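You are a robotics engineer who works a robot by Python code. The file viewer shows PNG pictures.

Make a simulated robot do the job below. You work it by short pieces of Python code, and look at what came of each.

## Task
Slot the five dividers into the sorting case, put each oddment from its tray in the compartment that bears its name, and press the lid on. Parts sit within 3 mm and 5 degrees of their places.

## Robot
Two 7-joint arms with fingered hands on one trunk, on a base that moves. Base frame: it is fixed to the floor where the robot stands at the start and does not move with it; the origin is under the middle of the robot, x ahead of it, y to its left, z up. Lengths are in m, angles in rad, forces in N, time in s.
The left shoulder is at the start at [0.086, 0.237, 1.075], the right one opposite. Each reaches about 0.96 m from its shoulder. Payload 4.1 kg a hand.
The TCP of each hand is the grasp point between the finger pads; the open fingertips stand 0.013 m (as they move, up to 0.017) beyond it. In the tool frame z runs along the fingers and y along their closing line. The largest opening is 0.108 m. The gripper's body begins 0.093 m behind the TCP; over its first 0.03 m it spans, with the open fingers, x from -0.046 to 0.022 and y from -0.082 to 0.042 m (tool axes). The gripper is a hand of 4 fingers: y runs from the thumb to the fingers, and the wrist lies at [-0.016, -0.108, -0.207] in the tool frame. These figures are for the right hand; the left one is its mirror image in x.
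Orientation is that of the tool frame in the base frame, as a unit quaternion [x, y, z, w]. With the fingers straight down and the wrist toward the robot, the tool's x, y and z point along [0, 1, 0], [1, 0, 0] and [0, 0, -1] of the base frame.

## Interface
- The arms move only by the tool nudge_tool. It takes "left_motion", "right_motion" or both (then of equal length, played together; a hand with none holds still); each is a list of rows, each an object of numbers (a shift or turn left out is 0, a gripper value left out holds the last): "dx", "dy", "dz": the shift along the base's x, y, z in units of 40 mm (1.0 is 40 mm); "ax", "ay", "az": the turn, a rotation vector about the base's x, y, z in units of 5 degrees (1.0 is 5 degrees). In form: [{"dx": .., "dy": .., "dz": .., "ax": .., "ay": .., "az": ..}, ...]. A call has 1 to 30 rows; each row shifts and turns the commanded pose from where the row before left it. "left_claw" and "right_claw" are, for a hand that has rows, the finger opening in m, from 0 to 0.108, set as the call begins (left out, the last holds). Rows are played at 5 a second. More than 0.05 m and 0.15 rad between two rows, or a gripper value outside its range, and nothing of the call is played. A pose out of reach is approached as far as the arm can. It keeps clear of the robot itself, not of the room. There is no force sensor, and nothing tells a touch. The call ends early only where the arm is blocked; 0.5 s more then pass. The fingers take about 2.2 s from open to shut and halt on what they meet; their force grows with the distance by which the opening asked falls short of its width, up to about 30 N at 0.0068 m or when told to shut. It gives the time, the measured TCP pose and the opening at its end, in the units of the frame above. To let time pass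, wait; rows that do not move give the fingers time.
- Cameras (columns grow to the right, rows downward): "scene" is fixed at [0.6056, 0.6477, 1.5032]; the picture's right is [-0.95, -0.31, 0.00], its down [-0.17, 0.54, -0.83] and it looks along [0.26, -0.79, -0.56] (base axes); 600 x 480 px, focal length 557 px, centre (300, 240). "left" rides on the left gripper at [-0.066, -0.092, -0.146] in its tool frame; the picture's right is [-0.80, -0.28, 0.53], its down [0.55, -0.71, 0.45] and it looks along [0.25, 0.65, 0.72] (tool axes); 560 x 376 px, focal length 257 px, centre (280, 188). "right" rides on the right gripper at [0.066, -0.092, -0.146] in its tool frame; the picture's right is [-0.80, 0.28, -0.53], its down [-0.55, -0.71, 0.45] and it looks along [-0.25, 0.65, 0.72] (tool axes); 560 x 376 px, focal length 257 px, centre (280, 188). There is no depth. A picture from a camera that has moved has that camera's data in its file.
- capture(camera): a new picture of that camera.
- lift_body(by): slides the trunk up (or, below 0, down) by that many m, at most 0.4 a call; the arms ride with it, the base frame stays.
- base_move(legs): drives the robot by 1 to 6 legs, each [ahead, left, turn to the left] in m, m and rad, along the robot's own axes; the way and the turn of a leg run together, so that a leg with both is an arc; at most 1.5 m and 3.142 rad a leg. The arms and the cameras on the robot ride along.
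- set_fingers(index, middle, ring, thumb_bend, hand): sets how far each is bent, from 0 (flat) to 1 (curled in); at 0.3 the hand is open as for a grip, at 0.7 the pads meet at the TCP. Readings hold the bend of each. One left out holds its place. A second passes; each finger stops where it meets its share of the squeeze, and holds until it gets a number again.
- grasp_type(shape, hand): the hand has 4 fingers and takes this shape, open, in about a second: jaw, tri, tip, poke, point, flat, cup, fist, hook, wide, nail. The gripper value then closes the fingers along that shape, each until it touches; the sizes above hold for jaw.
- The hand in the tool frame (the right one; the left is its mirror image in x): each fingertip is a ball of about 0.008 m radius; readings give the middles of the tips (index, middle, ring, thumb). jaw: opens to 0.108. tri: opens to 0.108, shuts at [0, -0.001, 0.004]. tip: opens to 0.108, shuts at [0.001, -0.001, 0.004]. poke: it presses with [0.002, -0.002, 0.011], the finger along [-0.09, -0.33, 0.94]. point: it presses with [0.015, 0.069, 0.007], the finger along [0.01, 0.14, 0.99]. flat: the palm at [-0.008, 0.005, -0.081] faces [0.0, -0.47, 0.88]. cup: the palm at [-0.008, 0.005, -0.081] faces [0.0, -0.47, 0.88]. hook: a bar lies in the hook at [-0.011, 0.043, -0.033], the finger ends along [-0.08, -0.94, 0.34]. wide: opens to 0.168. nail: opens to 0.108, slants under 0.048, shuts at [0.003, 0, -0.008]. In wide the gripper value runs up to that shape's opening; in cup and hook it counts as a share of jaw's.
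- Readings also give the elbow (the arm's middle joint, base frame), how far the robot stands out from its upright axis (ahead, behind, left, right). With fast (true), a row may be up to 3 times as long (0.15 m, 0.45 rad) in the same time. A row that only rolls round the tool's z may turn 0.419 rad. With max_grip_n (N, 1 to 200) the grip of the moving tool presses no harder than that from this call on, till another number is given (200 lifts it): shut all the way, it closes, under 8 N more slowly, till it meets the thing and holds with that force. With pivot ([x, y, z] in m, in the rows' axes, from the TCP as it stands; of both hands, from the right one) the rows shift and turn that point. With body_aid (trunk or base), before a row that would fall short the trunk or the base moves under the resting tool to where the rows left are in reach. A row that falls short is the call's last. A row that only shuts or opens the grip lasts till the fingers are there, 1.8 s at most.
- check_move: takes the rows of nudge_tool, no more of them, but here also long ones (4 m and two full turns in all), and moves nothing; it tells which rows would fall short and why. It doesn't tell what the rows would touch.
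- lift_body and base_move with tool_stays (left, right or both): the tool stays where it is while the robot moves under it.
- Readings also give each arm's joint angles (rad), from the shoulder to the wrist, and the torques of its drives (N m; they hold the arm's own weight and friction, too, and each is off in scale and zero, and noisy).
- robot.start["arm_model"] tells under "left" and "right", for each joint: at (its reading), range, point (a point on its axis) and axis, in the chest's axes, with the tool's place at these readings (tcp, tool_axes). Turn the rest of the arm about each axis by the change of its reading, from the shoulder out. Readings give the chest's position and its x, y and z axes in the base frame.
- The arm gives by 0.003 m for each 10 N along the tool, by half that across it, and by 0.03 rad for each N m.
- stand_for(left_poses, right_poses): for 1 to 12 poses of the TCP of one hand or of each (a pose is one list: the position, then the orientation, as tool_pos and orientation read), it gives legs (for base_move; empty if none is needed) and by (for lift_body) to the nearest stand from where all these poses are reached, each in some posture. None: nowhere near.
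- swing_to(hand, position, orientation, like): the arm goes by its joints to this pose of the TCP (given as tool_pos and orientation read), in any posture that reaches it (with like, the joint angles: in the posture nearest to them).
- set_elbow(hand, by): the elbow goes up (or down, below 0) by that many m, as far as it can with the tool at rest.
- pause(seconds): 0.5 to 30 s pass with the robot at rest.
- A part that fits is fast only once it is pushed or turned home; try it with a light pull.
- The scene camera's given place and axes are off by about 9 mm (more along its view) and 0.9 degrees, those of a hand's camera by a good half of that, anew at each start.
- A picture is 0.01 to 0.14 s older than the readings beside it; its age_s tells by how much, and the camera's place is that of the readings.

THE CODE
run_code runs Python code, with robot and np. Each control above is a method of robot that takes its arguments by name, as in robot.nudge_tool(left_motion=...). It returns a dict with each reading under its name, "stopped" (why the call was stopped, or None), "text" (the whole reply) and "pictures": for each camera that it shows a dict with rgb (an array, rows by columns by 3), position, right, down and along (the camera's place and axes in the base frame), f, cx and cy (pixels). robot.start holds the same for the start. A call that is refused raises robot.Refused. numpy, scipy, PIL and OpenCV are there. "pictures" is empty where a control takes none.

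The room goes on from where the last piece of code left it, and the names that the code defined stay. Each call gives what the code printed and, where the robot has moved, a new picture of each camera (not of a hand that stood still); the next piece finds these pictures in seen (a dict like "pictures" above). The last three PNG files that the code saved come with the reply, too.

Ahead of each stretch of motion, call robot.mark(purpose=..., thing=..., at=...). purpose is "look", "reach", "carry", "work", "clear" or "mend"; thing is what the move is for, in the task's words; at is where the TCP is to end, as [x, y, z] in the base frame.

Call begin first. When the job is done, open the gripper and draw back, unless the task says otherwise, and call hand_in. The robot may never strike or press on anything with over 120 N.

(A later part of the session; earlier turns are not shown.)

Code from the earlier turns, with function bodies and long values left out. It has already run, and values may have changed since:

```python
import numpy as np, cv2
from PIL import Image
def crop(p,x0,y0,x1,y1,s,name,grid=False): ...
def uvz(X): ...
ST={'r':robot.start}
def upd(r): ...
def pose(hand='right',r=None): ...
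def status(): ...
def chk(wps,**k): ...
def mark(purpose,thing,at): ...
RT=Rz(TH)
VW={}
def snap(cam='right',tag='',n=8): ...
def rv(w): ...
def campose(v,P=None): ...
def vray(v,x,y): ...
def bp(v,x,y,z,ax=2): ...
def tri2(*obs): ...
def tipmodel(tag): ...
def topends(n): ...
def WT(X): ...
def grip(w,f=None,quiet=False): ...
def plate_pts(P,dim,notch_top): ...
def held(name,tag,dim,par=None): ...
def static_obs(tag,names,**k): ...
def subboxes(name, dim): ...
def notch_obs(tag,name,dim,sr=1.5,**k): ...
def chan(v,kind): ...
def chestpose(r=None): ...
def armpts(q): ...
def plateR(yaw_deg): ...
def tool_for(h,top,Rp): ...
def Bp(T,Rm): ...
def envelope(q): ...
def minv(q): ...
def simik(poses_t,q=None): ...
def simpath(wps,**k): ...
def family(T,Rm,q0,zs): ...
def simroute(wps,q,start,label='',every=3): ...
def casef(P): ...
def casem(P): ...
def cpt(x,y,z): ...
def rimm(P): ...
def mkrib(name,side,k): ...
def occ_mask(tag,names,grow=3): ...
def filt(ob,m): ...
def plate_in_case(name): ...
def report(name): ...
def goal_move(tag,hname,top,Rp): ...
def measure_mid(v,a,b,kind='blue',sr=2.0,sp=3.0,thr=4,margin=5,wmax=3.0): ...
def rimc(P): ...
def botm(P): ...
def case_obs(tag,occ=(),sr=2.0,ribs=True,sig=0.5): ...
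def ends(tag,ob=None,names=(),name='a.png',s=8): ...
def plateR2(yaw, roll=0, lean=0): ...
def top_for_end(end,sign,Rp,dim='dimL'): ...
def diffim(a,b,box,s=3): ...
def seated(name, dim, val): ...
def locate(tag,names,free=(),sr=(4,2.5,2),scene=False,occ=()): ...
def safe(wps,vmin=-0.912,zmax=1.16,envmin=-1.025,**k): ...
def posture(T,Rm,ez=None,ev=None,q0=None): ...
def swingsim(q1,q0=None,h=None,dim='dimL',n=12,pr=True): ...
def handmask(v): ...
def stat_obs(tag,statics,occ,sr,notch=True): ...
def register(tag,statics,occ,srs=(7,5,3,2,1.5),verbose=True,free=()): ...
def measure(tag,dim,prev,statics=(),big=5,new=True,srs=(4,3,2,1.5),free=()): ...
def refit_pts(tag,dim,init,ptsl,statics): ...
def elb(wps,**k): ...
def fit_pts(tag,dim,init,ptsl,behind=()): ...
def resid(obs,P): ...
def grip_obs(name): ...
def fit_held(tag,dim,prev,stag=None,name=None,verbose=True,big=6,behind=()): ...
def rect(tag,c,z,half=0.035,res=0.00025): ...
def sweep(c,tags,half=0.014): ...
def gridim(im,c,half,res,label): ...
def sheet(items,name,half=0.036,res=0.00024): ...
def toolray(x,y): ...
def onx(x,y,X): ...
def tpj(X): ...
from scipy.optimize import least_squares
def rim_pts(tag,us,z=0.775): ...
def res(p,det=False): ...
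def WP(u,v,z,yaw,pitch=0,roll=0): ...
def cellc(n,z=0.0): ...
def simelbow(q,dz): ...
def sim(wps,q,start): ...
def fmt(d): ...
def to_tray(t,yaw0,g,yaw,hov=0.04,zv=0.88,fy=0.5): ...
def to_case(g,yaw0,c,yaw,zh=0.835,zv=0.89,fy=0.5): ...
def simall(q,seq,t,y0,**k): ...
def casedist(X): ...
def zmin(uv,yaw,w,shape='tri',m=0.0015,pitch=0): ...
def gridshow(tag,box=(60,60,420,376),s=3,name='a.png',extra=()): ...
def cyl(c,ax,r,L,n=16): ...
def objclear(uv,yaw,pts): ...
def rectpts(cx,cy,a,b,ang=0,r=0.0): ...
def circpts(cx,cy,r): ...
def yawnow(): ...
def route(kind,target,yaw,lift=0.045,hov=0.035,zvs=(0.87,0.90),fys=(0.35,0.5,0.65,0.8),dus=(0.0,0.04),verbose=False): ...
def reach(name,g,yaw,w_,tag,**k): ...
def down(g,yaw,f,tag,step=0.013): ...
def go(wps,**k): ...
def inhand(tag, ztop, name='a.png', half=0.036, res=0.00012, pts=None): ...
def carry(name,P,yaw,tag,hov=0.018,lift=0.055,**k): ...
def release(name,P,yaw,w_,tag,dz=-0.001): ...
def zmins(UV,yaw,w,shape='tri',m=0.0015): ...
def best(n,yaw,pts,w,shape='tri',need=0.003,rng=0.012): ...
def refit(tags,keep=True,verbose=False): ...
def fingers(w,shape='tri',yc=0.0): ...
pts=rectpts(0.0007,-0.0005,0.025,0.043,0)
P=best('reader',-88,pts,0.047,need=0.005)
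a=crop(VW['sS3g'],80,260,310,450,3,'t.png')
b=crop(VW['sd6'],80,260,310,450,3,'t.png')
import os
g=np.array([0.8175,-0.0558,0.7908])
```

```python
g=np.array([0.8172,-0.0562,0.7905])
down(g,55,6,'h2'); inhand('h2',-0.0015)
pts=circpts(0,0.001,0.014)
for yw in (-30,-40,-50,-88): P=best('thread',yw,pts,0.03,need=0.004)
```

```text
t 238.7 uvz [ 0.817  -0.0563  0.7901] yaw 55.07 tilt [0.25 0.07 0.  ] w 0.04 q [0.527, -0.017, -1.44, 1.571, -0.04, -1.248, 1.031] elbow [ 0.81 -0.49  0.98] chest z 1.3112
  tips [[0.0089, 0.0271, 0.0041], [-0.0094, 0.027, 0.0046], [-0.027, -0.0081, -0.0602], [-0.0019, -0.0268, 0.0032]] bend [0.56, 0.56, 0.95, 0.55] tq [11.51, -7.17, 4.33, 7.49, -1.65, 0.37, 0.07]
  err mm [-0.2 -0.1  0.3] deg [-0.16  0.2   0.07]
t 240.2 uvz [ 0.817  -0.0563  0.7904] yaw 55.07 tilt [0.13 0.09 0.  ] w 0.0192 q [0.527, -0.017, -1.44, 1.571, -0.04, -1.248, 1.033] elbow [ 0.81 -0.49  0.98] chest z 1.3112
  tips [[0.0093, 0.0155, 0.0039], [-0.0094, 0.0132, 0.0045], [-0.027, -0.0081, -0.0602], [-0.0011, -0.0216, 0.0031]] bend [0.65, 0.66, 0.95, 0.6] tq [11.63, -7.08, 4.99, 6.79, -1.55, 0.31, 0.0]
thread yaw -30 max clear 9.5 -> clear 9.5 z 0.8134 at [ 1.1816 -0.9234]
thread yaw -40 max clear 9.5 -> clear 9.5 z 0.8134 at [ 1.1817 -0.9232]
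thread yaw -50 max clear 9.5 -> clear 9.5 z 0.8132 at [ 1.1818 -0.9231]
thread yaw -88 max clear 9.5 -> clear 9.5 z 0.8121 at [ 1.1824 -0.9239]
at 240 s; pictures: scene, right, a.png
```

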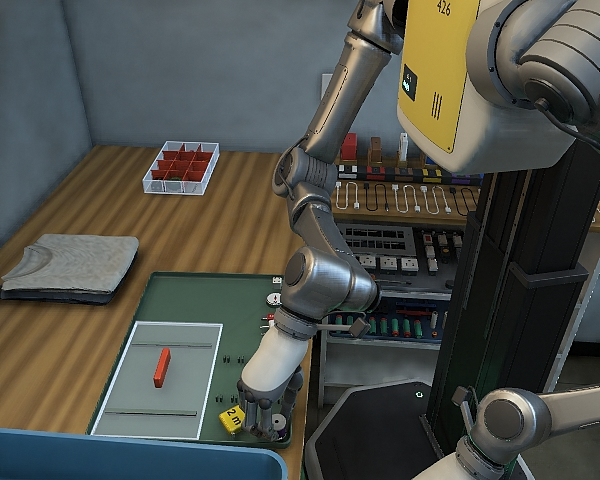

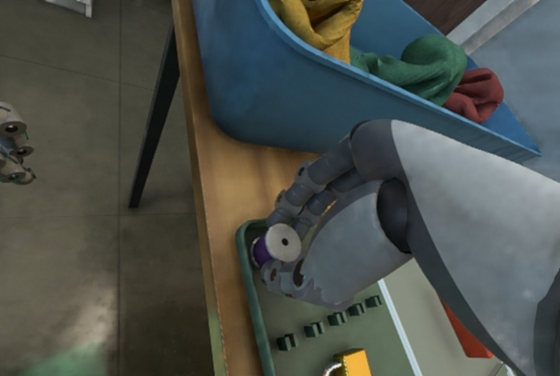

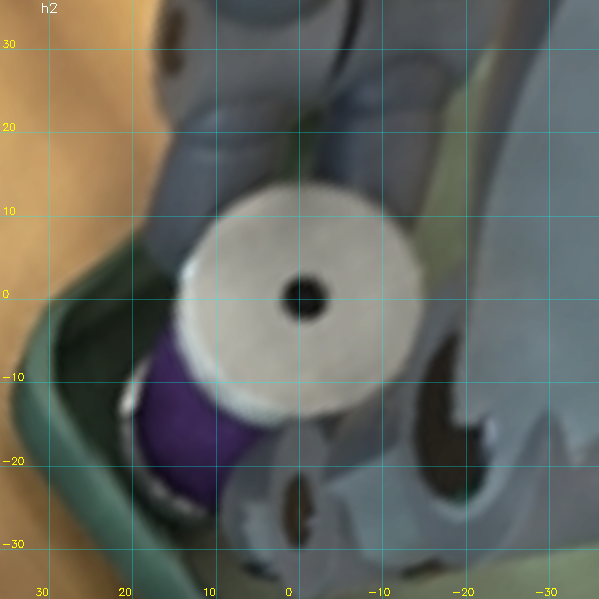

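```python
pts=circpts(-0.0005,0,0.014)
P=best('thread',-45,pts,0.029,need=0.005)
if carry('thread',P,-45,'h3',hov=0.026,lift=0.05,zvs=(0.88,0.905)):
    refit(['h3']); inhand('h3',-0.0015,pts=pts); gridshow('h3',name='b.png')
```

```text
thread yaw -45 max clear 9.5 -> clear 9.5 z 0.8134 at [ 1.1828 -0.9235]
(0.88, 0.8, 0.04) n=28 E=[0.76, -0.88, 1.09] vmin=-0.892 zo=1.09 zmin=0.96 env=-0.964 mg=0.15 j=6 err=0.0
  sim elbow vmin -0.892 zmax 1.09 zmin 0.96 env -0.967 end [ 0.76 -0.88  1.09] [-0.01  0.95 -0.15  1.48  0.33 -1.14  1.29] OK
28 every row is in reach
t 247.1 uvz [ 1.1811 -0.925   0.8388] yaw -45.35 tilt [0.1  0.06 0.  ] w 0.0177 q [-0.024, 0.941, -0.122, 1.508, 0.318, -1.164, 1.283] elbow [ 0.75 -0.88  1.08] chest z 1.3104
  tips [[0.0106, 0.0135, 0.0046], [-0.01, 0.0111, 0.0037], [-0.0263, -0.0049, -0.0708], [-0.0017, -0.0188, 0.0034]] bend [0.65, 0.67, 1.0, 0.61] tq [9.19, 20.17, 7.84, 4.29, -1.47, 0.17, 0.0]
  err mm [-1.7 -1.4 -0.6] deg [ 0.11  0.03 -0.35]
['h3'] case shift mm [-0.8 -0.7  0. ] deg -0.23
at 247 s; pictures: scene, right, a.png, b.png
```

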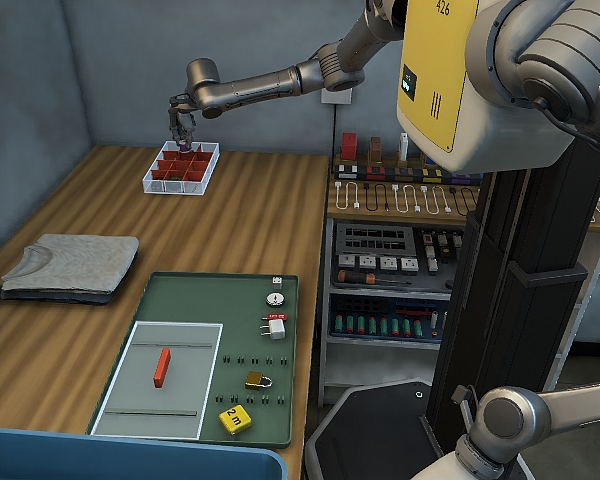

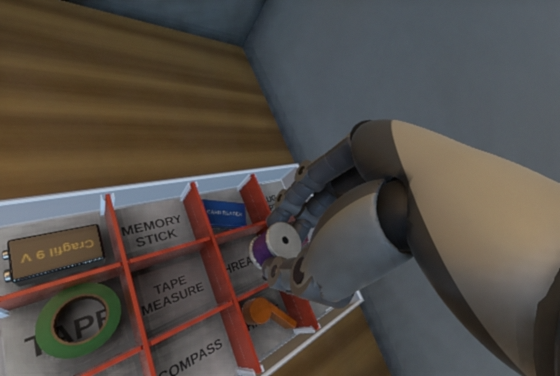

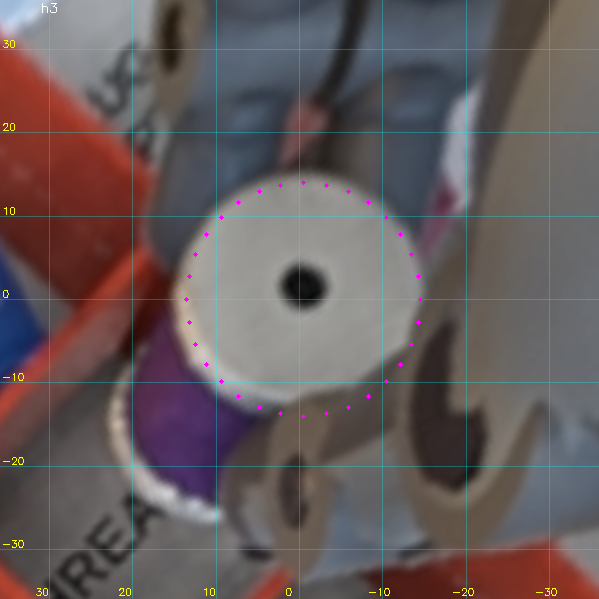

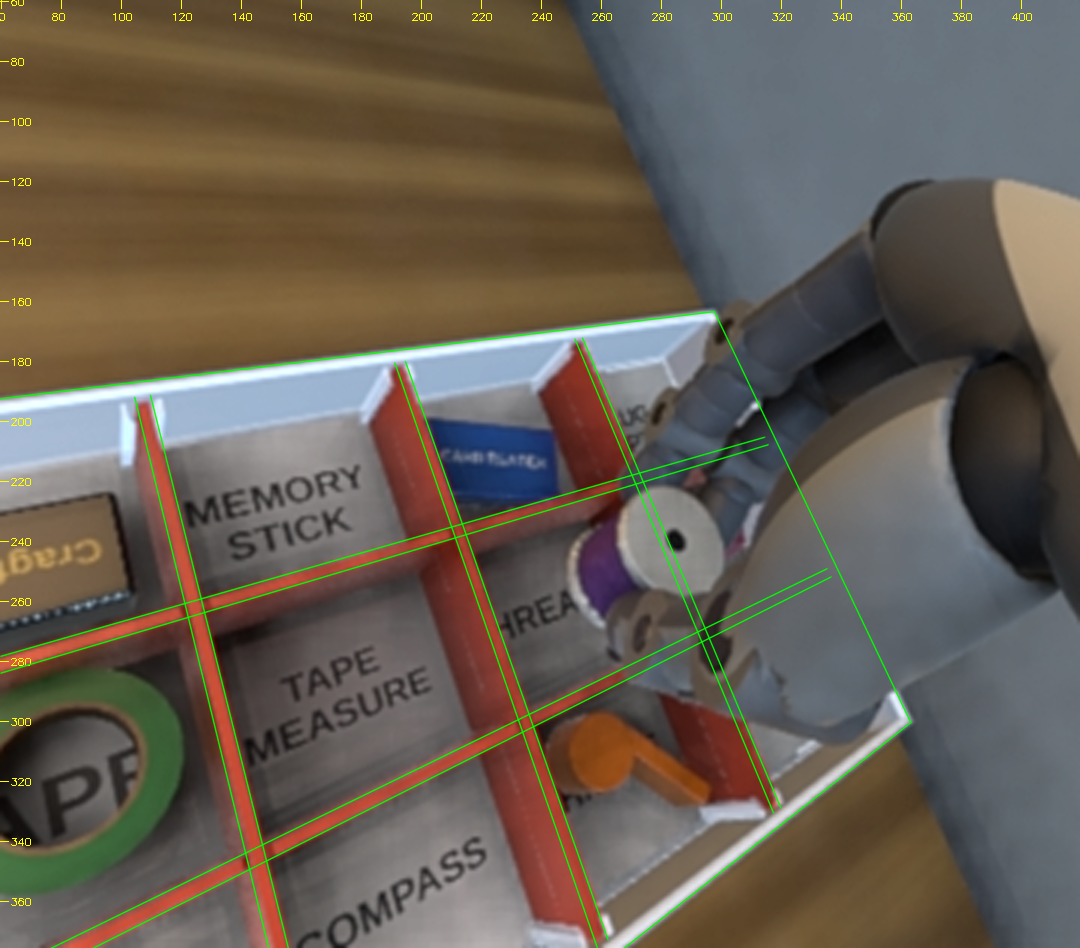

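```python
def release(name,P,yaw,w_,tag,dz=-0.0003,tol=0.0025):
    r=go([WP(P[0],P[1],P[2]+dz,yaw)],step=0.01)
    if r is None or r.get('stopped'): return
    e=uvz(pose()[0])-P
    if np.linalg.norm(e[:2])>tol: print('OFF',e); return
    mark('clear',name,pose()[0]+[0,0,0.045]); grip(w_); snap('right',tag); crop(VW[tag],160,150,380,330,4,'a.png',grid=20)
P=best('thread',-45,circpts(0,0.0005,0.0145),0.029,need=0.005)
release('thread',P,-45,0.030,'h4',dz=-0.001,tol=0.004)
sheet([('measure',(0.879,-0.074),0.779,['S1a','S1b','h1','F']),('pad',(0.86,-0.14),0.776,['h1','h2','S1b','B'])],'b.png',half=0.048,res=0.00032)
```

```text
thread yaw -45 max clear 9.0 -> clear 9.0 z 0.8132 at [ 1.1818 -0.9239]
t 248.6 uvz [ 1.1826 -0.9245  0.8127] yaw -44.68 tilt [ 0.21 -0.14 -0.  ] w 0.0177 q [-0.012, 0.92, -0.162, 1.443, 0.298, -1.103, 1.293] elbow [ 0.76 -0.88  1.07] chest z 1.3102
  tips [[0.0106, 0.0135, 0.0046], [-0.01, 0.0111, 0.0037], [-0.0263, -0.0049, -0.0708], [-0.0017, -0.0188, 0.0034]] bend [0.65, 0.67, 1.0, 0.61] tq [8.51, 20.41, 8.4, 4.24, -1.5, 0.16, -0.05]
  err mm [ 0.7 -0.6  0.5] deg [0.05 0.25 0.32]
t 250.0 uvz [ 1.1831 -0.9238  0.8125] yaw -44.68 tilt [ 0.21 -0.14 -0.  ] w 0.0299 q [-0.01, 0.92, -0.164, 1.442, 0.297, -1.101, 1.293] elbow [ 0.76 -0.88  1.07] chest z 1.3102
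  tips [[0.0095, 0.0226, 0.0032], [-0.0099, 0.0229, 0.004], [-0.0274, -0.0075, -0.0616], [-0.0012, -0.0244, 0.0031]] bend [0.59, 0.59, 0.96, 0.59] tq [9.36, 19.61, 8.25, 3.85, -1.49, 0.13, 0.0]
at 250 s; pictures: scene, right, a.png, b.png
```

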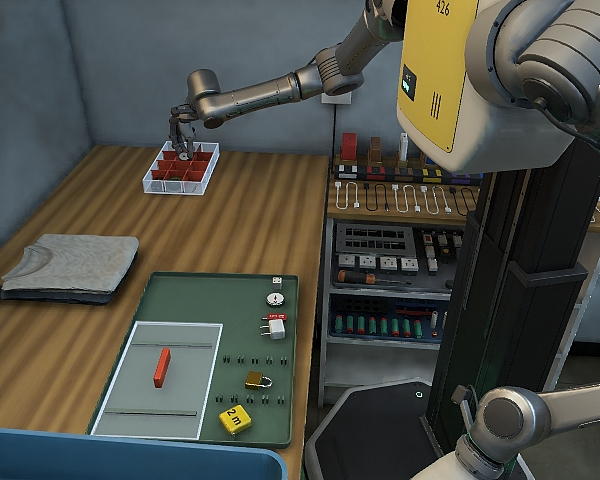

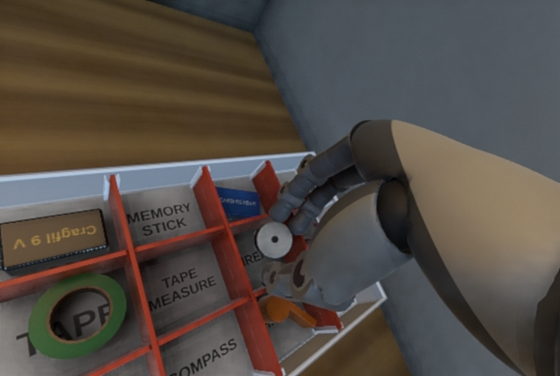

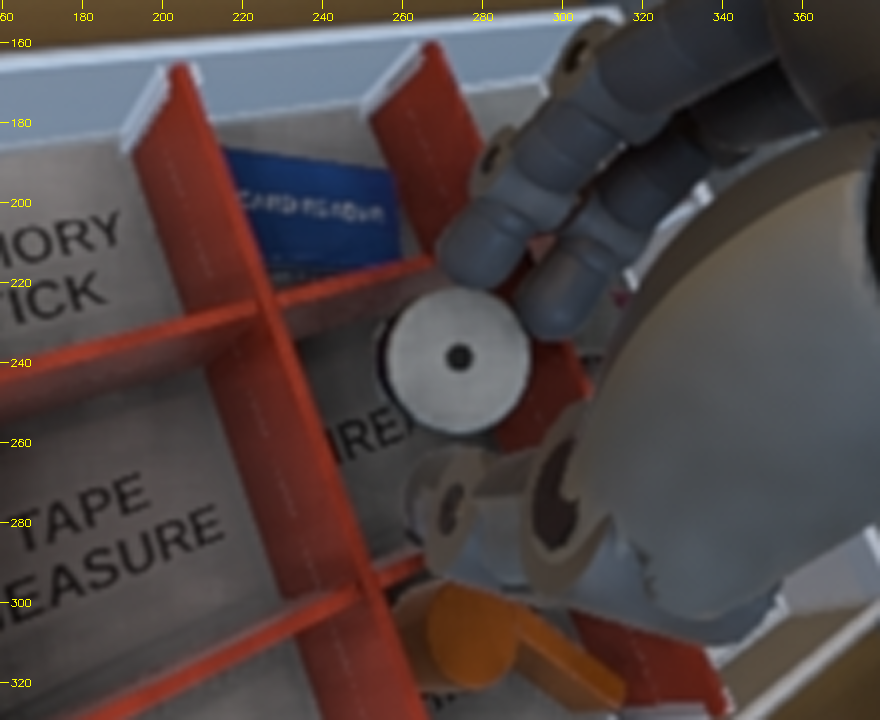

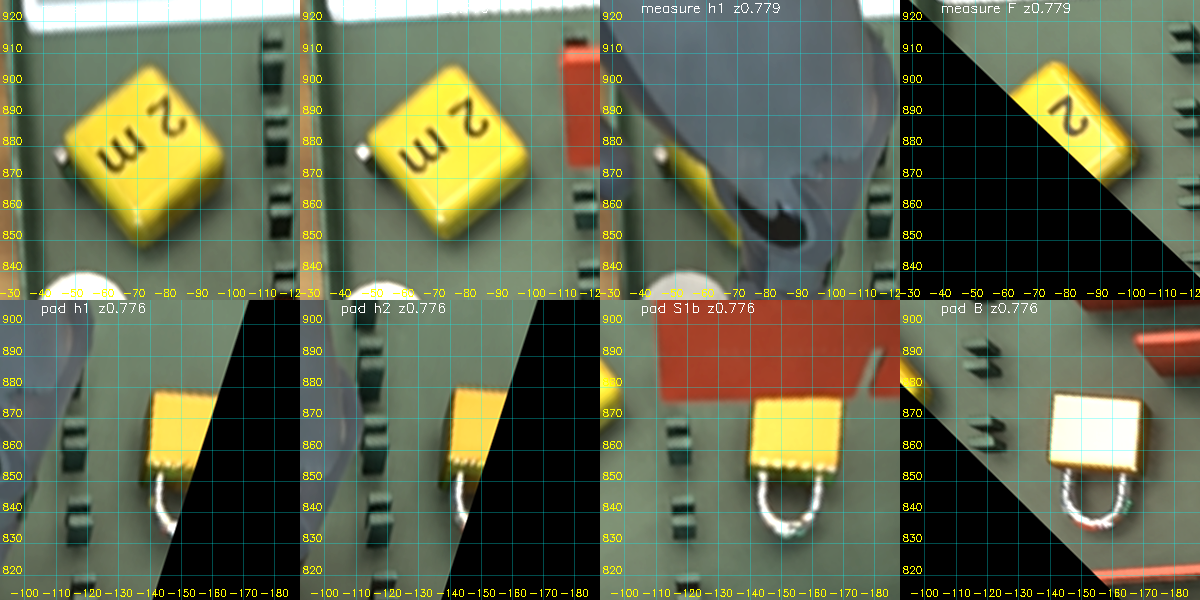

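```python
snap('scene','sh4'); v=VW['h4']
def fitcircle3d(tag,px,r,x0):
    v=VW[tag]
    def f(p):
        n=rv(np.r_[p[3:5],0])@np.array([0,0,1.]); o=[]
        for x,y in px:
            c,d=vray(v,x,y); X=c+d*((p[:3]-c)@n)/(d@n); o.append(np.linalg.norm(X-p[:3])-r)
        return np.array(o)*1000
    s=least_squares(f,x0,x_scale=[1e-3]*3+[0.1]*2); return s.x,np.abs(s.fun).mean()
def ringpts(tag,c,r0,r1,n=40,thr=None):
    g=VW[tag]['rgb'].astype(np.float32).min(2); o=[]
    for a in np.linspace(0,2*np.pi,n,endpoint=False):
        rs=np.arange(r0,r1,0.2); xs=c[0]+rs*np.cos(a); ys=c[1]+rs*np.sin(a); p=cv2.remap(g,xs[None].astype(np.float32),ys[None].astype(np.float32),cv2.INTER_LINEAR)[0]
        d=np.gradient(p); k=np.argmin(d); o.append((xs[k],ys[k]))
    return np.array(o)
px=ringpts('h4',(274,238.5),13,22)
for w0 in ((0,0),(-0.5,-0.3),(0.3,0.3)):
    x,e=fitcircle3d('h4',px,0.0142,np.r_[bp(v,274,238.5,0.793),w0]); n=rv(np.r_[x[3:5],0])@np.array([0,0,1.]); print(x[:3].round(4),'normal',n.round(2),'tilt %.0f'%np.degrees(np.arccos(n[2])),'err %.2f'%e,'rel cell',((x[:3]-cellc('thread'))*1000).round(1)[:2],'top',x[2]+0.0142*np.hypot(n[0],n[1]))
print(campose(v)[0])
a=crop(VW['sh4'],160,110,220,190,10,'a.png'); b=crop(v,235,195,315,275,10,'b.png'); Image.fromarray(np.clip(np.hstack([a,b*1.6]),0,255).astype(np.uint8)).save('a.png'); os.remove('b.png')
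```

```text
[ 1.1888 -0.932   0.7931] normal [-0.05  0.49  0.87] tilt 29 err 0.15 rel cell [ 6.6 -7.7] top 0.8000395396350584
[ 1.1888 -0.932   0.7931] normal [-0.05  0.49  0.87] tilt 29 err 0.15 rel cell [ 6.6 -7.7] top 0.8000395398258906
[ 1.1888 -0.932   0.7931] normal [-0.05  0.49  0.87] tilt 29 err 0.15 rel cell [ 6.6 -7.7] top 0.80003954144206
[ 1.1661 -0.8105  0.962 ]
at 250 s; pictures: a.png
```

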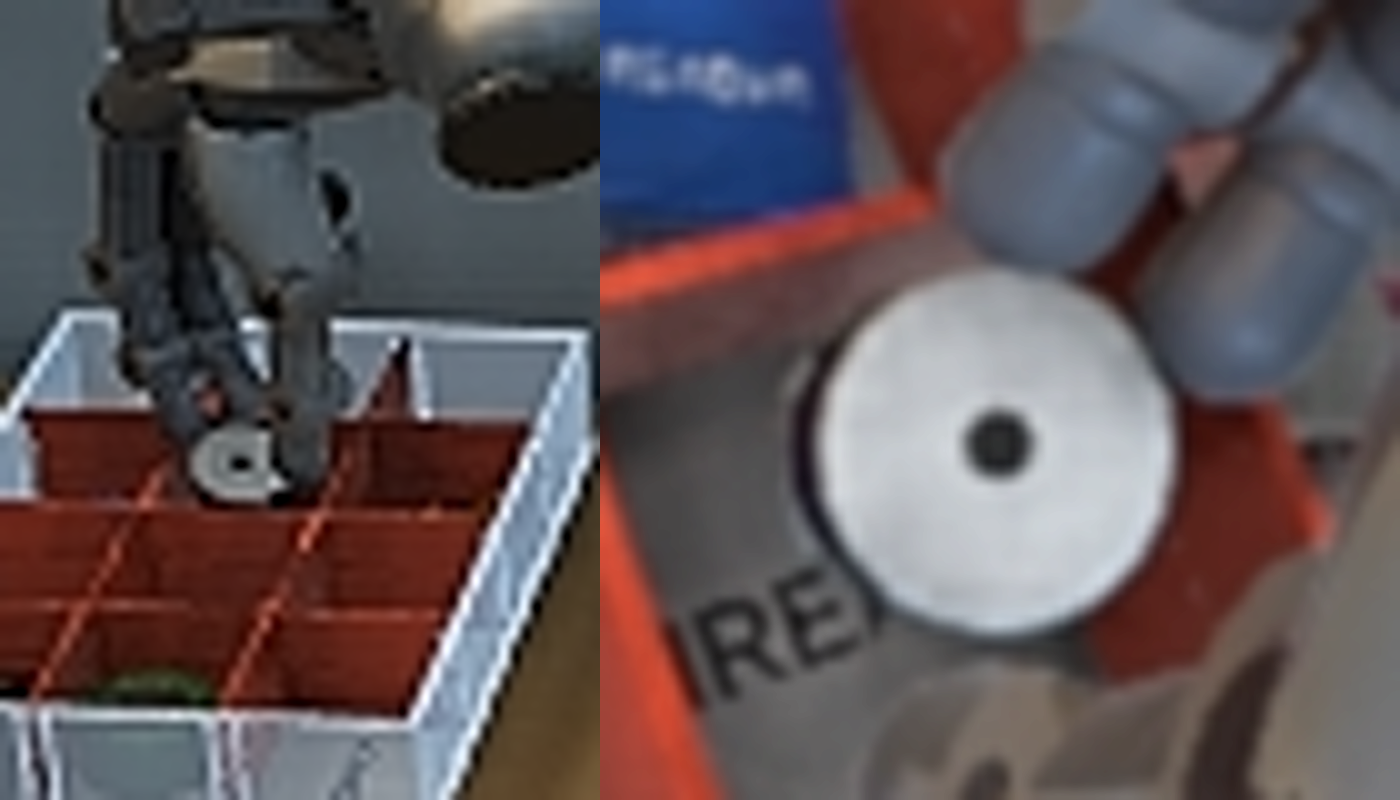

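```python
print(tri2(('h4',274.3,238.7),('sh4',183.5,155.8)))
T,Rm=pose(); go([(T+[0,0,0.014],Rm)],step=0.007); snap('right','h5'); snap('scene','sh5')
a=crop(VW['sh5'],160,110,220,190,10,'a.png'); b=crop(VW['h5'],225,200,305,280,10,'a.png'); Image.fromarray(np.clip(np.hstack([a,b*1.6]),0,255).astype(np.uint8)).save('a.png')
```

```text
(array([ 1.1886, -0.9297,  0.7965]), [[0.1, 0.1], [-0.0, 0.0]])
t 251.3 uvz [ 1.1831 -0.9249  0.8269] yaw -44.68 tilt [ 0.21 -0.14 -0.  ] w 0.0298 q [-0.016, 0.937, -0.148, 1.475, 0.314, -1.133, 1.288] elbow [ 0.76 -0.88  1.08] chest z 1.3102
  tips [[0.0095, 0.0226, 0.0032], [-0.0099, 0.0229, 0.004], [-0.0269, -0.0073, -0.06], [-0.001, -0.0236, 0.0034]] bend [0.59, 0.59, 0.95, 0.59] tq [8.83, 19.9, 8.21, 4.01, -1.46, 0.1, -0.06]
  err mm [-0.1 -1.1  0.4] deg [0. 0. 0.]
at 251 s; pictures: scene, right, a.png
```

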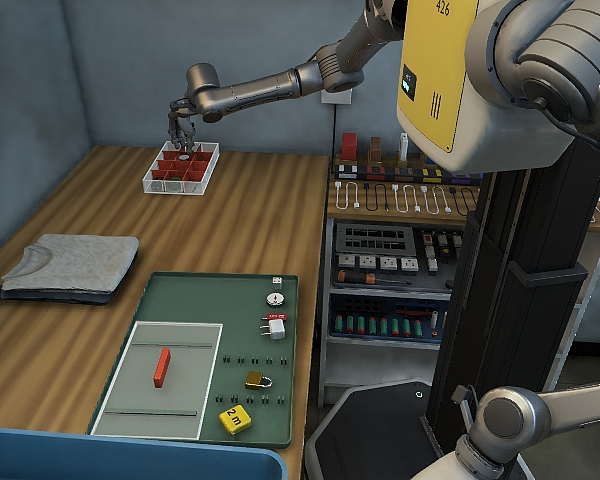

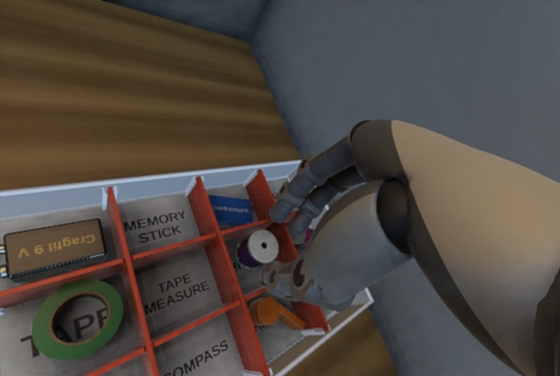

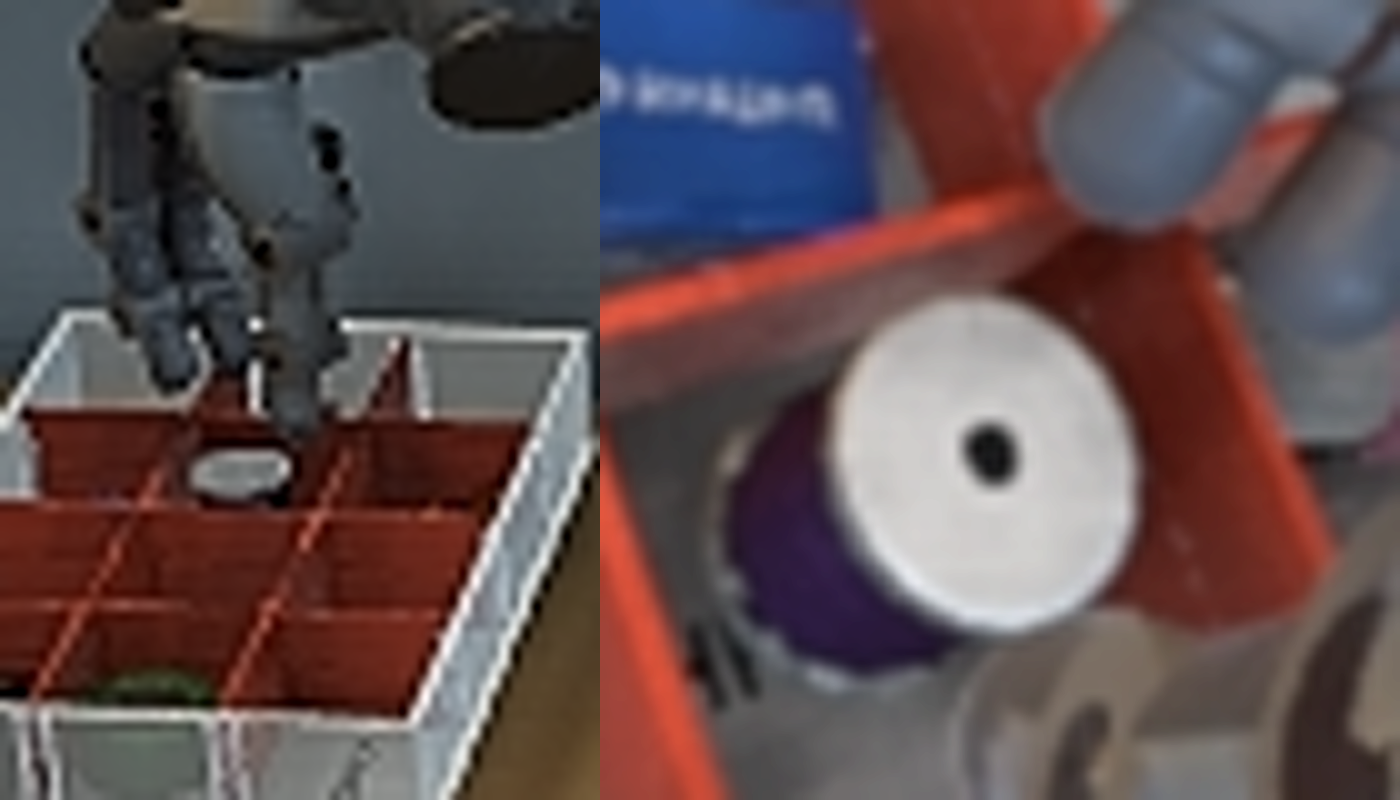

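```python
g=np.array([0.8802,-0.0732,0.7800])
if reach('tape measure',g,40,0.048,'m1',hov=0.03,lift=0.035):
    sheet([('measure',(0.879,-0.074),0.779,['m1','S1a','S1b','h1'])],'b.png',half=0.036)
```

```text
(0.87, 0.35, 0.0) n=27 E=[0.81, -0.49, 0.98] vmin=-0.893 zo=1.09 zmin=0.96 env=-0.968 mg=0.28 j=6 err=0.0
  sim elbow vmin -0.893 zmax 1.09 zmin 0.96 env -0.968 end [ 0.81 -0.49  0.98] [ 0.52 -0.02 -1.31  1.55 -0.09 -1.36  1.13] OK
27 every row is in reach
t 257.7 uvz [ 0.88   -0.0726  0.8102] yaw 39.78 tilt [ 0.   -0.36 -0.  ] w 0.0455 q [0.518, -0.019, -1.314, 1.567, -0.098, -1.381, 1.131] elbow [ 0.81 -0.49  0.98] chest z 1.3092
  tips [[0.0101, 0.0307, 0.0035], [-0.0101, 0.0311, 0.0038], [-0.0269, -0.0073, -0.06], [-0.0029, -0.0323, 0.0029]] bend [0.53, 0.52, 0.95, 0.54] tq [12.29, -6.32, 4.57, 7.57, -1.62, 0.3, 0.03]
  err mm [-0.2  0.6  0.2] deg [-0.28 -0.23 -0.22]
at 258 s; pictures: scene, right, b.png
```

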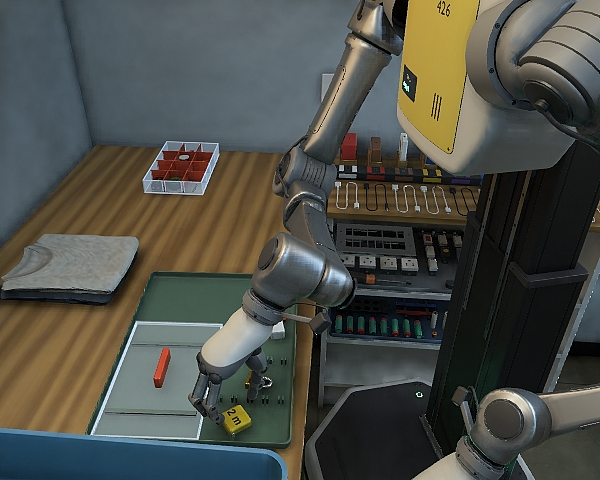

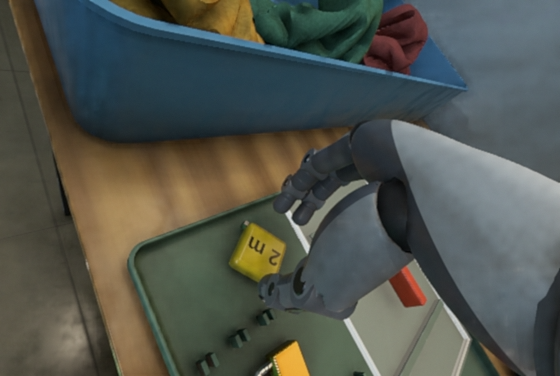

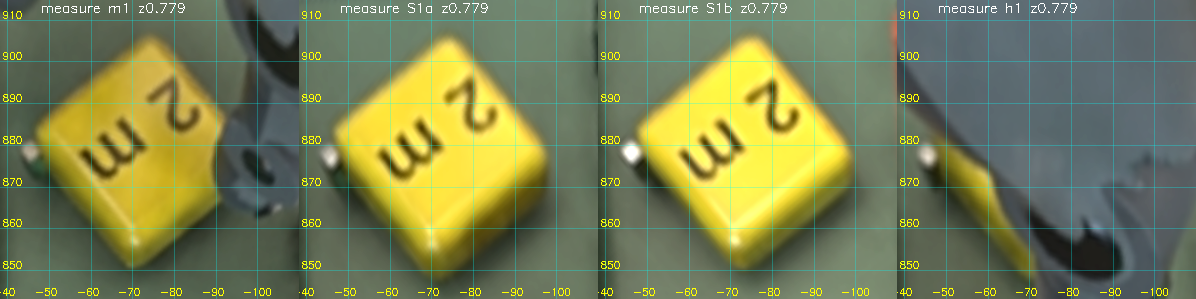

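```python
down(np.array([0.8798,-0.0730,0.7798]),41,7,'m2'); inhand('m2',0.001)
for yw in (2,-88): route('case',cellc('measure',0.814),yw,lift=0.05,hov=0.018)
```

```text
t 259.2 uvz [ 0.8797 -0.0728  0.78  ] yaw 40.97 tilt [0. 0. 0.] w 0.0455 q [0.501, -0.014, -1.333, 1.492, -0.112, -1.283, 1.138] elbow [ 0.81 -0.49  0.97] chest z 1.3092
  tips [[0.0101, 0.0307, 0.0035], [-0.0101, 0.0311, 0.0038], [-0.0269, -0.0073, -0.06], [-0.0029, -0.0323, 0.0029]] bend [0.53, 0.52, 0.95, 0.54] tq [12.49, -6.41, 3.48, 7.18, -1.7, 0.26, 0.06]
  err mm [-0.1  0.2  0.9] deg [ 0.    0.   -0.03]
t 260.5 uvz [ 0.8793 -0.0728  0.7798] yaw 40.97 tilt [0. 0. 0.] w 0.0383 q [0.499, -0.014, -1.335, 1.492, -0.113, -1.283, 1.138] elbow [ 0.81 -0.49  0.97] chest z 1.3092
  tips [[0.0097, 0.0271, 0.0041], [-0.009, 0.027, 0.0038], [-0.0267, -0.0064, -0.0665], [-0.0025, -0.0252, 0.0033]] bend [0.56, 0.56, 0.99, 0.56] tq [12.49, -6.62, 4.24, 7.11, -1.68, 0.25, -0.01]
(0.9, 0.8, 0.04) n=26 E=[0.76, -0.93, 1.17] vmin=-0.941 zo=1.18 zmin=0.97 env=-1.013 mg=0.3 j=4 err=0.0
(0.87, 0.35, 0.0) n=27 E=[0.82, -0.79, 1.03] vmin=-0.806 zo=0 zmin=0.96 env=-0.881 mg=0.21 j=6 err=0.0
at 260 s; pictures: scene, right, a.png
```

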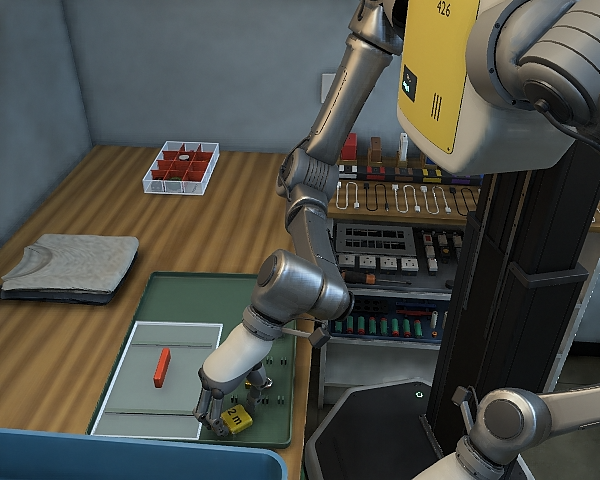

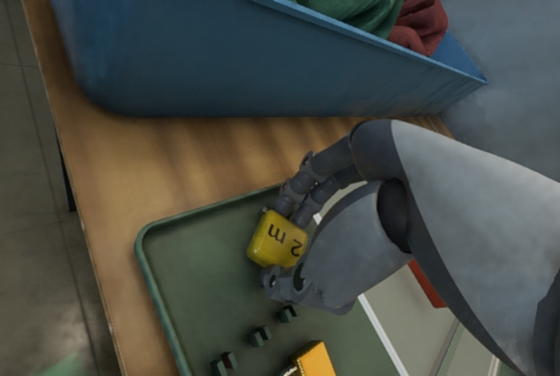

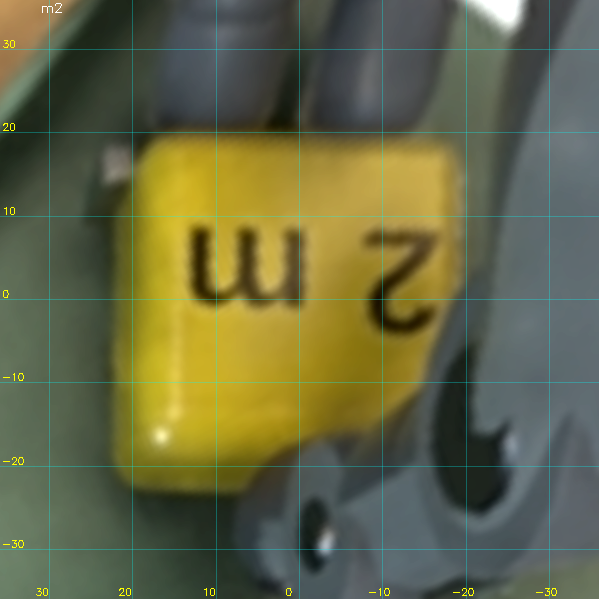

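```python
pts=np.r_[rectpts(0,0.001,0.040,0.040,0.5,0.003),rectpts(0.0215,0.017,0.004,0.005)]
P=best('measure',1.5,pts,0.046,need=0.0034)
t=uvz(pose()[0]); o=[]
for um in (0.95,1.05,1.15,1.25):
  for vm in (-0.3,-0.45,-0.6):
    for ym in (-30,-10,10,30):
      for zm in (0.855,0.95):
        w=[WP(t[0],t[1],t[2]+0.05,41),WP(um,vm,zm,ym),WP(P[0],P[1],P[2]+0.04,1.5),WP(P[0],P[1],P[2]+0.018,1.5)]
        q,d=sim(w,None,pose()); o.append((d['zo'],(um,vm,ym,zm),d))
o.sort(key=lambda x:x[0])
for x in o[:8]: print(x[1],fmt(x[2]))
w=[WP(t[0],t[1],t[2]+0.05,41),WP(1.0,-0.35,0.86,25),WP(1.10,-0.62,0.86,10)]; q,d=sim(w,None,pose()); print(fmt(d))
for dz in (-0.04,-0.06,-0.08):
    print(dz,fmt(sim([WP(P[0],P[1],P[2]+0.04,1.5),WP(P[0],P[1],P[2]+0.018,1.5)],simelbow(q,dz),w[-1])[1]))
```

```text
measure yaw 1.5 max clear 3.3 -> clear 3.3 z 0.8129 at [ 1.1795 -0.866 ]
(0.95, -0.3, -30, 0.95) n=30 E=[0.74, -0.83, 1.02] vmin=-0.83 zo=0 zmin=0.93 env=-0.957 mg=0.03 j=6 err=0.0
(0.95, -0.45, -30, 0.95) n=27 E=[0.73, -0.83, 1.02] vmin=-0.837 zo=0 zmin=0.93 env=-0.957 mg=0.01 j=6 err=0.0
(0.95, -0.45, 10, 0.95) n=26 E=[0.73, -0.83, 1.02] vmin=-0.839 zo=0 zmin=0.93 env=-0.957 mg=0.03 j=4 err=0.0
(0.95, -0.45, 30, 0.95) n=26 E=[0.77, -0.75, 0.98] vmin=-0.784 zo=0 zmin=0.93 env=-0.957 mg=0.0 j=4 err=0.0
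(0.95, -0.6, -10, 0.95) n=27 E=[0.79, -0.71, 0.97] vmin=-0.767 zo=0 zmin=0.93 env=-0.956 mg=0.01 j=4 err=0.0
(0.95, -0.6, 10, 0.95) n=27 E=[0.77, -0.75, 0.98] vmin=-0.807 zo=0 zmin=0.93 env=-0.957 mg=0.0 j=4 err=0.0
(0.95, -0.6, 30, 0.95) n=27 E=[0.78, -0.72, 0.97] vmin=-0.802 zo=0 zmin=0.93 env=-0.956 mg=0.03 j=4 err=0.0
(1.05, -0.3, -30, 0.95) n=29 E=[0.73, -0.84, 1.03] vmin=-0.848 zo=0 zmin=0.94 env=-0.957 mg=0.01 j=6 err=0.0
n=19 E=[0.77, -0.9, 1.12] vmin=-0.903 zo=1.12 zmin=0.97 env=-0.978 mg=0.32 j=4 err=0.0
-0.04 n=10 E=[0.75, -0.93, 1.15] vmin=-0.936 zo=1.16 zmin=1.08 env=-1.008 mg=0.43 j=4 err=0.0
-0.06 n=10 E=[0.74, -0.92, 1.13] vmin=-0.927 zo=1.14 zmin=1.06 env=-1.0 mg=0.44 j=4 err=0.0
-0.08 n=10 E=[0.74, -0.91, 1.11] vmin=-0.916 zo=1.12 zmin=1.04 env=-0.989 mg=0.44 j=4 err=0.0
at 260 s; pictures: none, as the robot has not moved
```

```python
def route2(target,yaw,lift=0.05,hov=0.018,show_=3):
    t=uvz(pose()[0]); y0=yawnow(); o=[]
    for du in (-0.06,0,0.06):
      for fv in (0.45,0.65):
        for fy in (0.3,0.6,0.9):
          for zm in (0.88,0.92,0.96):
            a=t+[0,0,lift]; e=np.array([target[0],target[1],target[2]+hov]); b=e+[0,0,0.025]; m=a+(b-a)*fv+[du,0,0]; m[2]=zm
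            w=[(RT@a,pose()[1]),WP(*m,y0+(yaw-y0)*fy),WP(*b,yaw),WP(*e,yaw)]; q,d=sim(w,None,pose())
            cost=d['n']*0.02+max(0,-0.89-d['vmin'])*40+max(0,d['E'][2]-1.05)*4+max(0,0.95-d['zmin'])*5+max(0,0.2-d['mg'])*4+max(0,-1.02-d['env'])*50+d['err']*500+abs(fy-fv)*0.1+abs(du)+(zm-0.88)
            o.append((cost,w,d,(du,fv,fy,zm)))
    o.sort(key=lambda x:x[0])
    for x in o[:show_]: print(x[3],fmt(x[2]))
    return o[0][1]
w=route2(P,1.5,show_=6); chk(w)
```

```text
(-0.06, 0.65, 0.9, 0.96) n=27 E=[0.73, -0.87, 1.05] vmin=-0.875 zo=1.06 zmin=0.97 env=-0.956 mg=0.02 j=4 err=0.0
(-0.06, 0.45, 0.9, 0.96) n=27 E=[0.73, -0.88, 1.07] vmin=-0.89 zo=1.08 zmin=0.95 env=-0.965 mg=0.03 j=4 err=0.0
(-0.06, 0.45, 0.3, 0.96) n=27 E=[0.77, -0.75, 0.98] vmin=-0.757 zo=0 zmin=0.93 env=-0.957 mg=0.02 j=4 err=0.0
(-0.06, 0.45, 0.6, 0.96) n=27 E=[0.74, -0.82, 1.01] vmin=-0.821 zo=0 zmin=0.93 env=-0.957 mg=0.02 j=4 err=0.0
(-0.06, 0.65, 0.6, 0.96) n=27 E=[0.76, -0.76, 0.98] vmin=-0.863 zo=1.07 zmin=0.93 env=-0.957 mg=0.01 j=4 err=0.0
(0.06, 0.45, 0.9, 0.96) n=27 E=[0.74, -0.92, 1.12] vmin=-0.925 zo=1.14 zmin=0.97 env=-1.0 mg=0.25 j=6 err=0.0
27 every row is in reach
at 260 s; pictures: scene
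```

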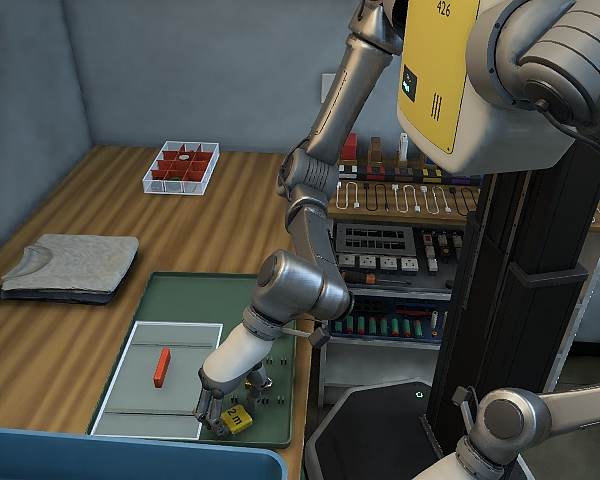

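```python
w=[WP(t[0],t[1],t[2]+0.05,41),WP(1.0,-0.33,0.87,25),WP(1.09,-0.57,0.875,10)]; q,d=sim(w,None,pose()); print(fmt(d))
w2=[WP(P[0],P[1]+0.01,P[2]+0.045,1.5),WP(P[0],P[1],P[2]+0.018,1.5)]
print(fmt(sim(w2,simelbow(q,-0.09),w[-1])[1]))
mark('carry','tape measure',RT@P)
if safe(w) and chk(w):
    go(w); snap('right','m3'); ez=ST['r']['right_elbow'][2]
    upd(robot.set_elbow(hand='right',by=float(np.clip(1.005-ez,-0.12,-0.02)))); status()
    if safe(w2,vmin=-0.915) and chk(w2):
        go(w2); snap('right','m4'); refit(['m4']); inhand('m4',0.001,pts=pts); gridshow('m4',name='b.png')
```

```text
n=17 E=[0.78, -0.88, 1.09] vmin=-0.875 zo=1.09 zmin=0.97 env=-0.95 mg=0.31 j=4 err=0.0
n=11 E=[0.73, -0.89, 1.08] vmin=-0.895 zo=1.08 zmin=1.0 env=-0.97 mg=0.38 j=4 err=0.0
  sim elbow vmin -0.875 zmax 1.09 zmin 0.97 env -0.950 end [ 0.78 -0.88  1.09] [ 0.08  0.98 -0.64  2.16  0.23 -1.18  1.11] OK
17 every row is in reach
t 265.2 uvz [ 1.0915 -0.5689  0.8758] yaw 10.07 tilt [-0.03 -0.25  0.  ] w 0.0365 q [0.086, 0.983, -0.642, 2.171, 0.22, -1.197, 1.112] elbow [ 0.78 -0.88  1.09] chest z 1.3097
  tips [[0.0097, 0.0271, 0.0041], [-0.0087, 0.0265, 0.0036], [-0.0271, -0.0044, -0.0711], [-0.0024, -0.0251, 0.0028]] bend [0.56, 0.57, 1.0, 0.57] tq [10.07, 12.15, 7.56, 5.32, -1.5, 0.18, 0.0]
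  err mm [1.5 1.1 0.8] deg [-0.25 -0.07  0.07]
t 266.4 uvz [ 1.0914 -0.5688  0.8759] yaw 10.07 tilt [-0.06 -0.1   0.  ] w 0.0373 q [-0.019, 0.698, -0.377, 2.159, 0.201, -1.318, 0.775] elbow [ 0.74 -0.82  1.01] chest z 1.3111
  tips [[0.0097, 0.0271, 0.0041], [-0.0092, 0.0259, 0.0042], [-0.0271, -0.0044, -0.0711], [-0.0024, -0.0251, 0.0028]] bend [0.56, 0.56, 1.0, 0.57] tq [8.37, 10.21, 5.97, 6.44, -1.55, 0.48, 0.03]
  sim elbow vmin -0.908 zmax 1.10 zmin 1.01 env -0.983 end [ 0.74 -0.9   1.1 ] [-0.09  0.98 -0.09  1.57  0.73 -0.79  0.41] OK
11 every row is in reach
t 269.2 uvz [ 1.1806 -0.8653  0.8299] yaw 1.29 tilt [-0.16 -0.02  0.  ] w 0.0376 q [-0.108, 0.972, -0.072, 1.581, 0.719, -0.801, 0.408] elbow [ 0.73 -0.9   1.09] chest z 1.3107
  tips [[0.0097, 0.0271, 0.0041], [-0.0092, 0.0259, 0.0042], [-0.0271, -0.0044, -0.0711], [-0.0024, -0.0251, 0.0028]] bend [0.56, 0.56, 1.0, 0.56] tq [7.47, 19.7, 9.0, 4.83, -1.27, 0.52, 0.09]
  err mm [ 1.1  0.7 -1. ] deg [-0.02 -0.16 -0.21]
['m4'] case shift mm [ 0.1  0.1 -0.1] deg -0.13
at 269 s; pictures: scene, right, a.png, b.png
```

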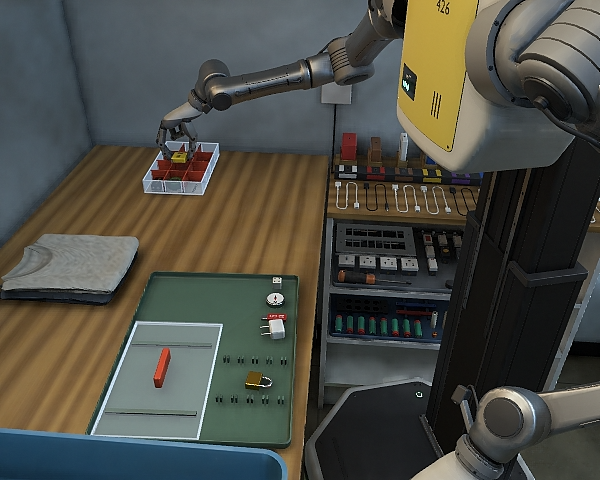

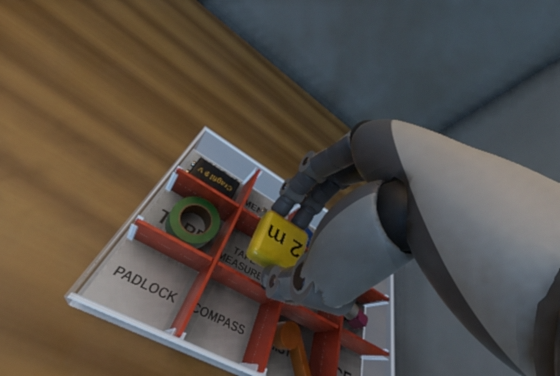

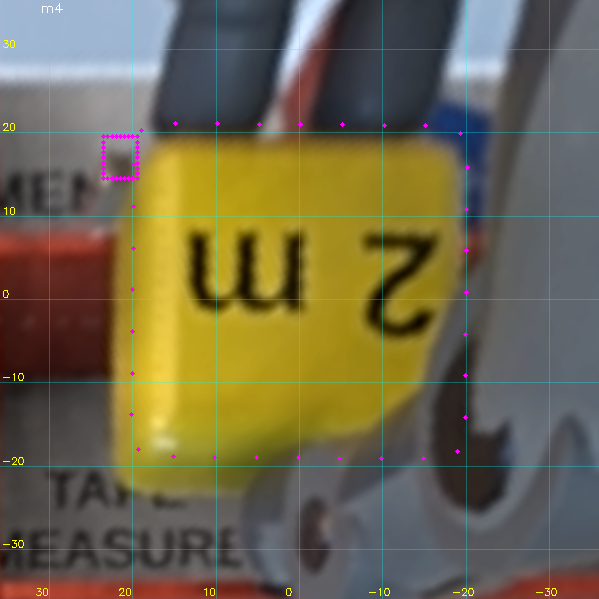

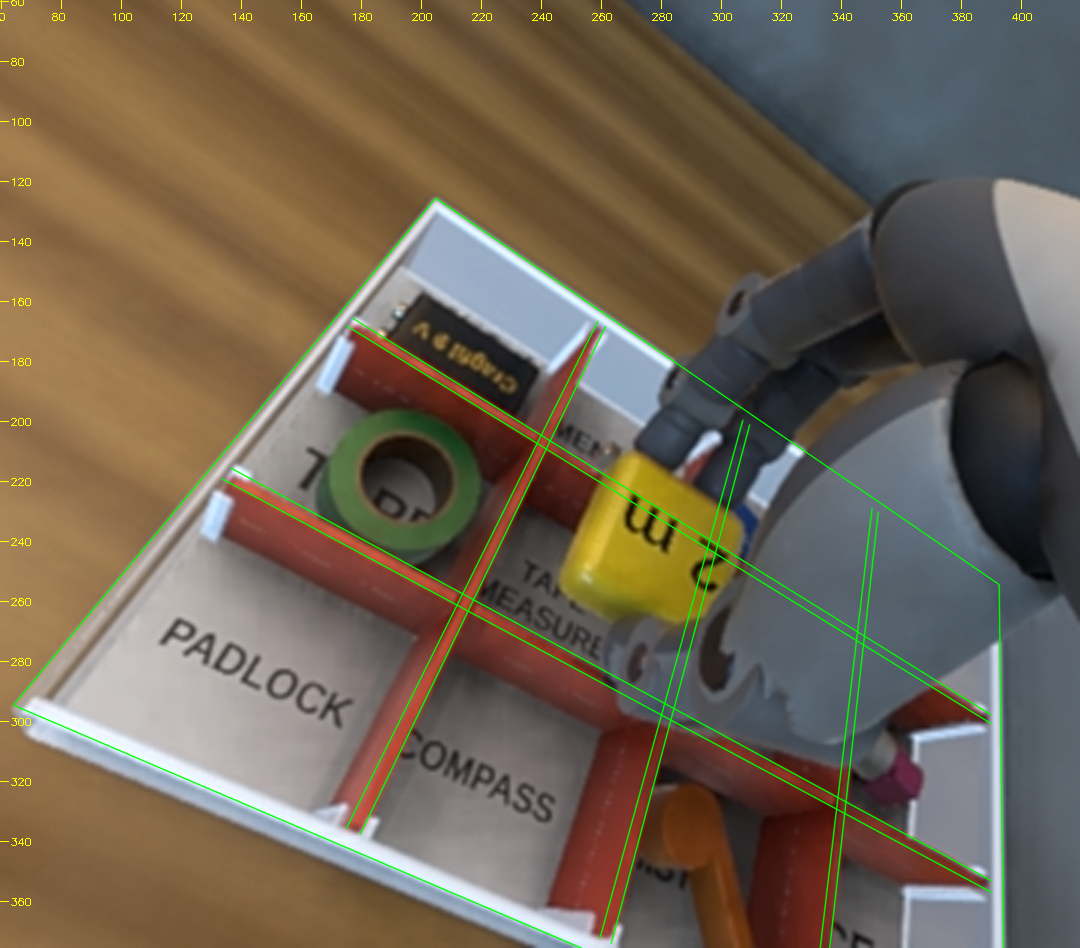

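```python
pts=np.r_[rectpts(0,0.0008,0.040,0.0395,0.0,0.003),rectpts(0.0215,0.016,0.004,0.005)]
P=best('measure',1.8,pts,0.046,need=0.0036)
release('tape measure',P,1.8,0.046,'m5',dz=0.0,tol=0.0018)
```

```text
measure yaw 1.8 max clear 3.7 -> clear 3.7 z 0.8129 at [ 1.1806 -0.8653]
t 270.3 uvz [ 1.1801 -0.8662  0.8113] yaw 1.71 tilt [-0.16 -0.02  0.  ] w 0.0376 q [-0.093, 0.951, -0.094, 1.538, 0.721, -0.768, 0.38] elbow [ 0.73 -0.9   1.09] chest z 1.3107
  tips [[0.0097, 0.0271, 0.0041], [-0.0092, 0.0259, 0.0042], [-0.0271, -0.0044, -0.0711], [-0.0024, -0.0251, 0.0028]] bend [0.56, 0.56, 1.0, 0.56] tq [7.89, 19.88, 9.07, 4.53, -1.24, 0.64, 0.04]
  err mm [-0.5 -0.9 -1.6] deg [-0.02 -0.16 -0.09]
t 271.6 uvz [ 1.18   -0.8662  0.8114] yaw 1.71 tilt [-0.16 -0.02  0.  ] w 0.0462 q [-0.093, 0.951, -0.094, 1.538, 0.721, -0.77, 0.382] elbow [ 0.73 -0.9   1.09] chest z 1.3107
  tips [[0.0099, 0.0315, 0.0046], [-0.0098, 0.0301, 0.004], [-0.0266, -0.0058, -0.0636], [-0.0027, -0.0313, 0.0022]] bend [0.53, 0.53, 0.98, 0.52] tq [7.87, 20.14, 8.55, 4.07, -1.12, 0.63, 0.0]
at 272 s; pictures: scene, right, a.png
```

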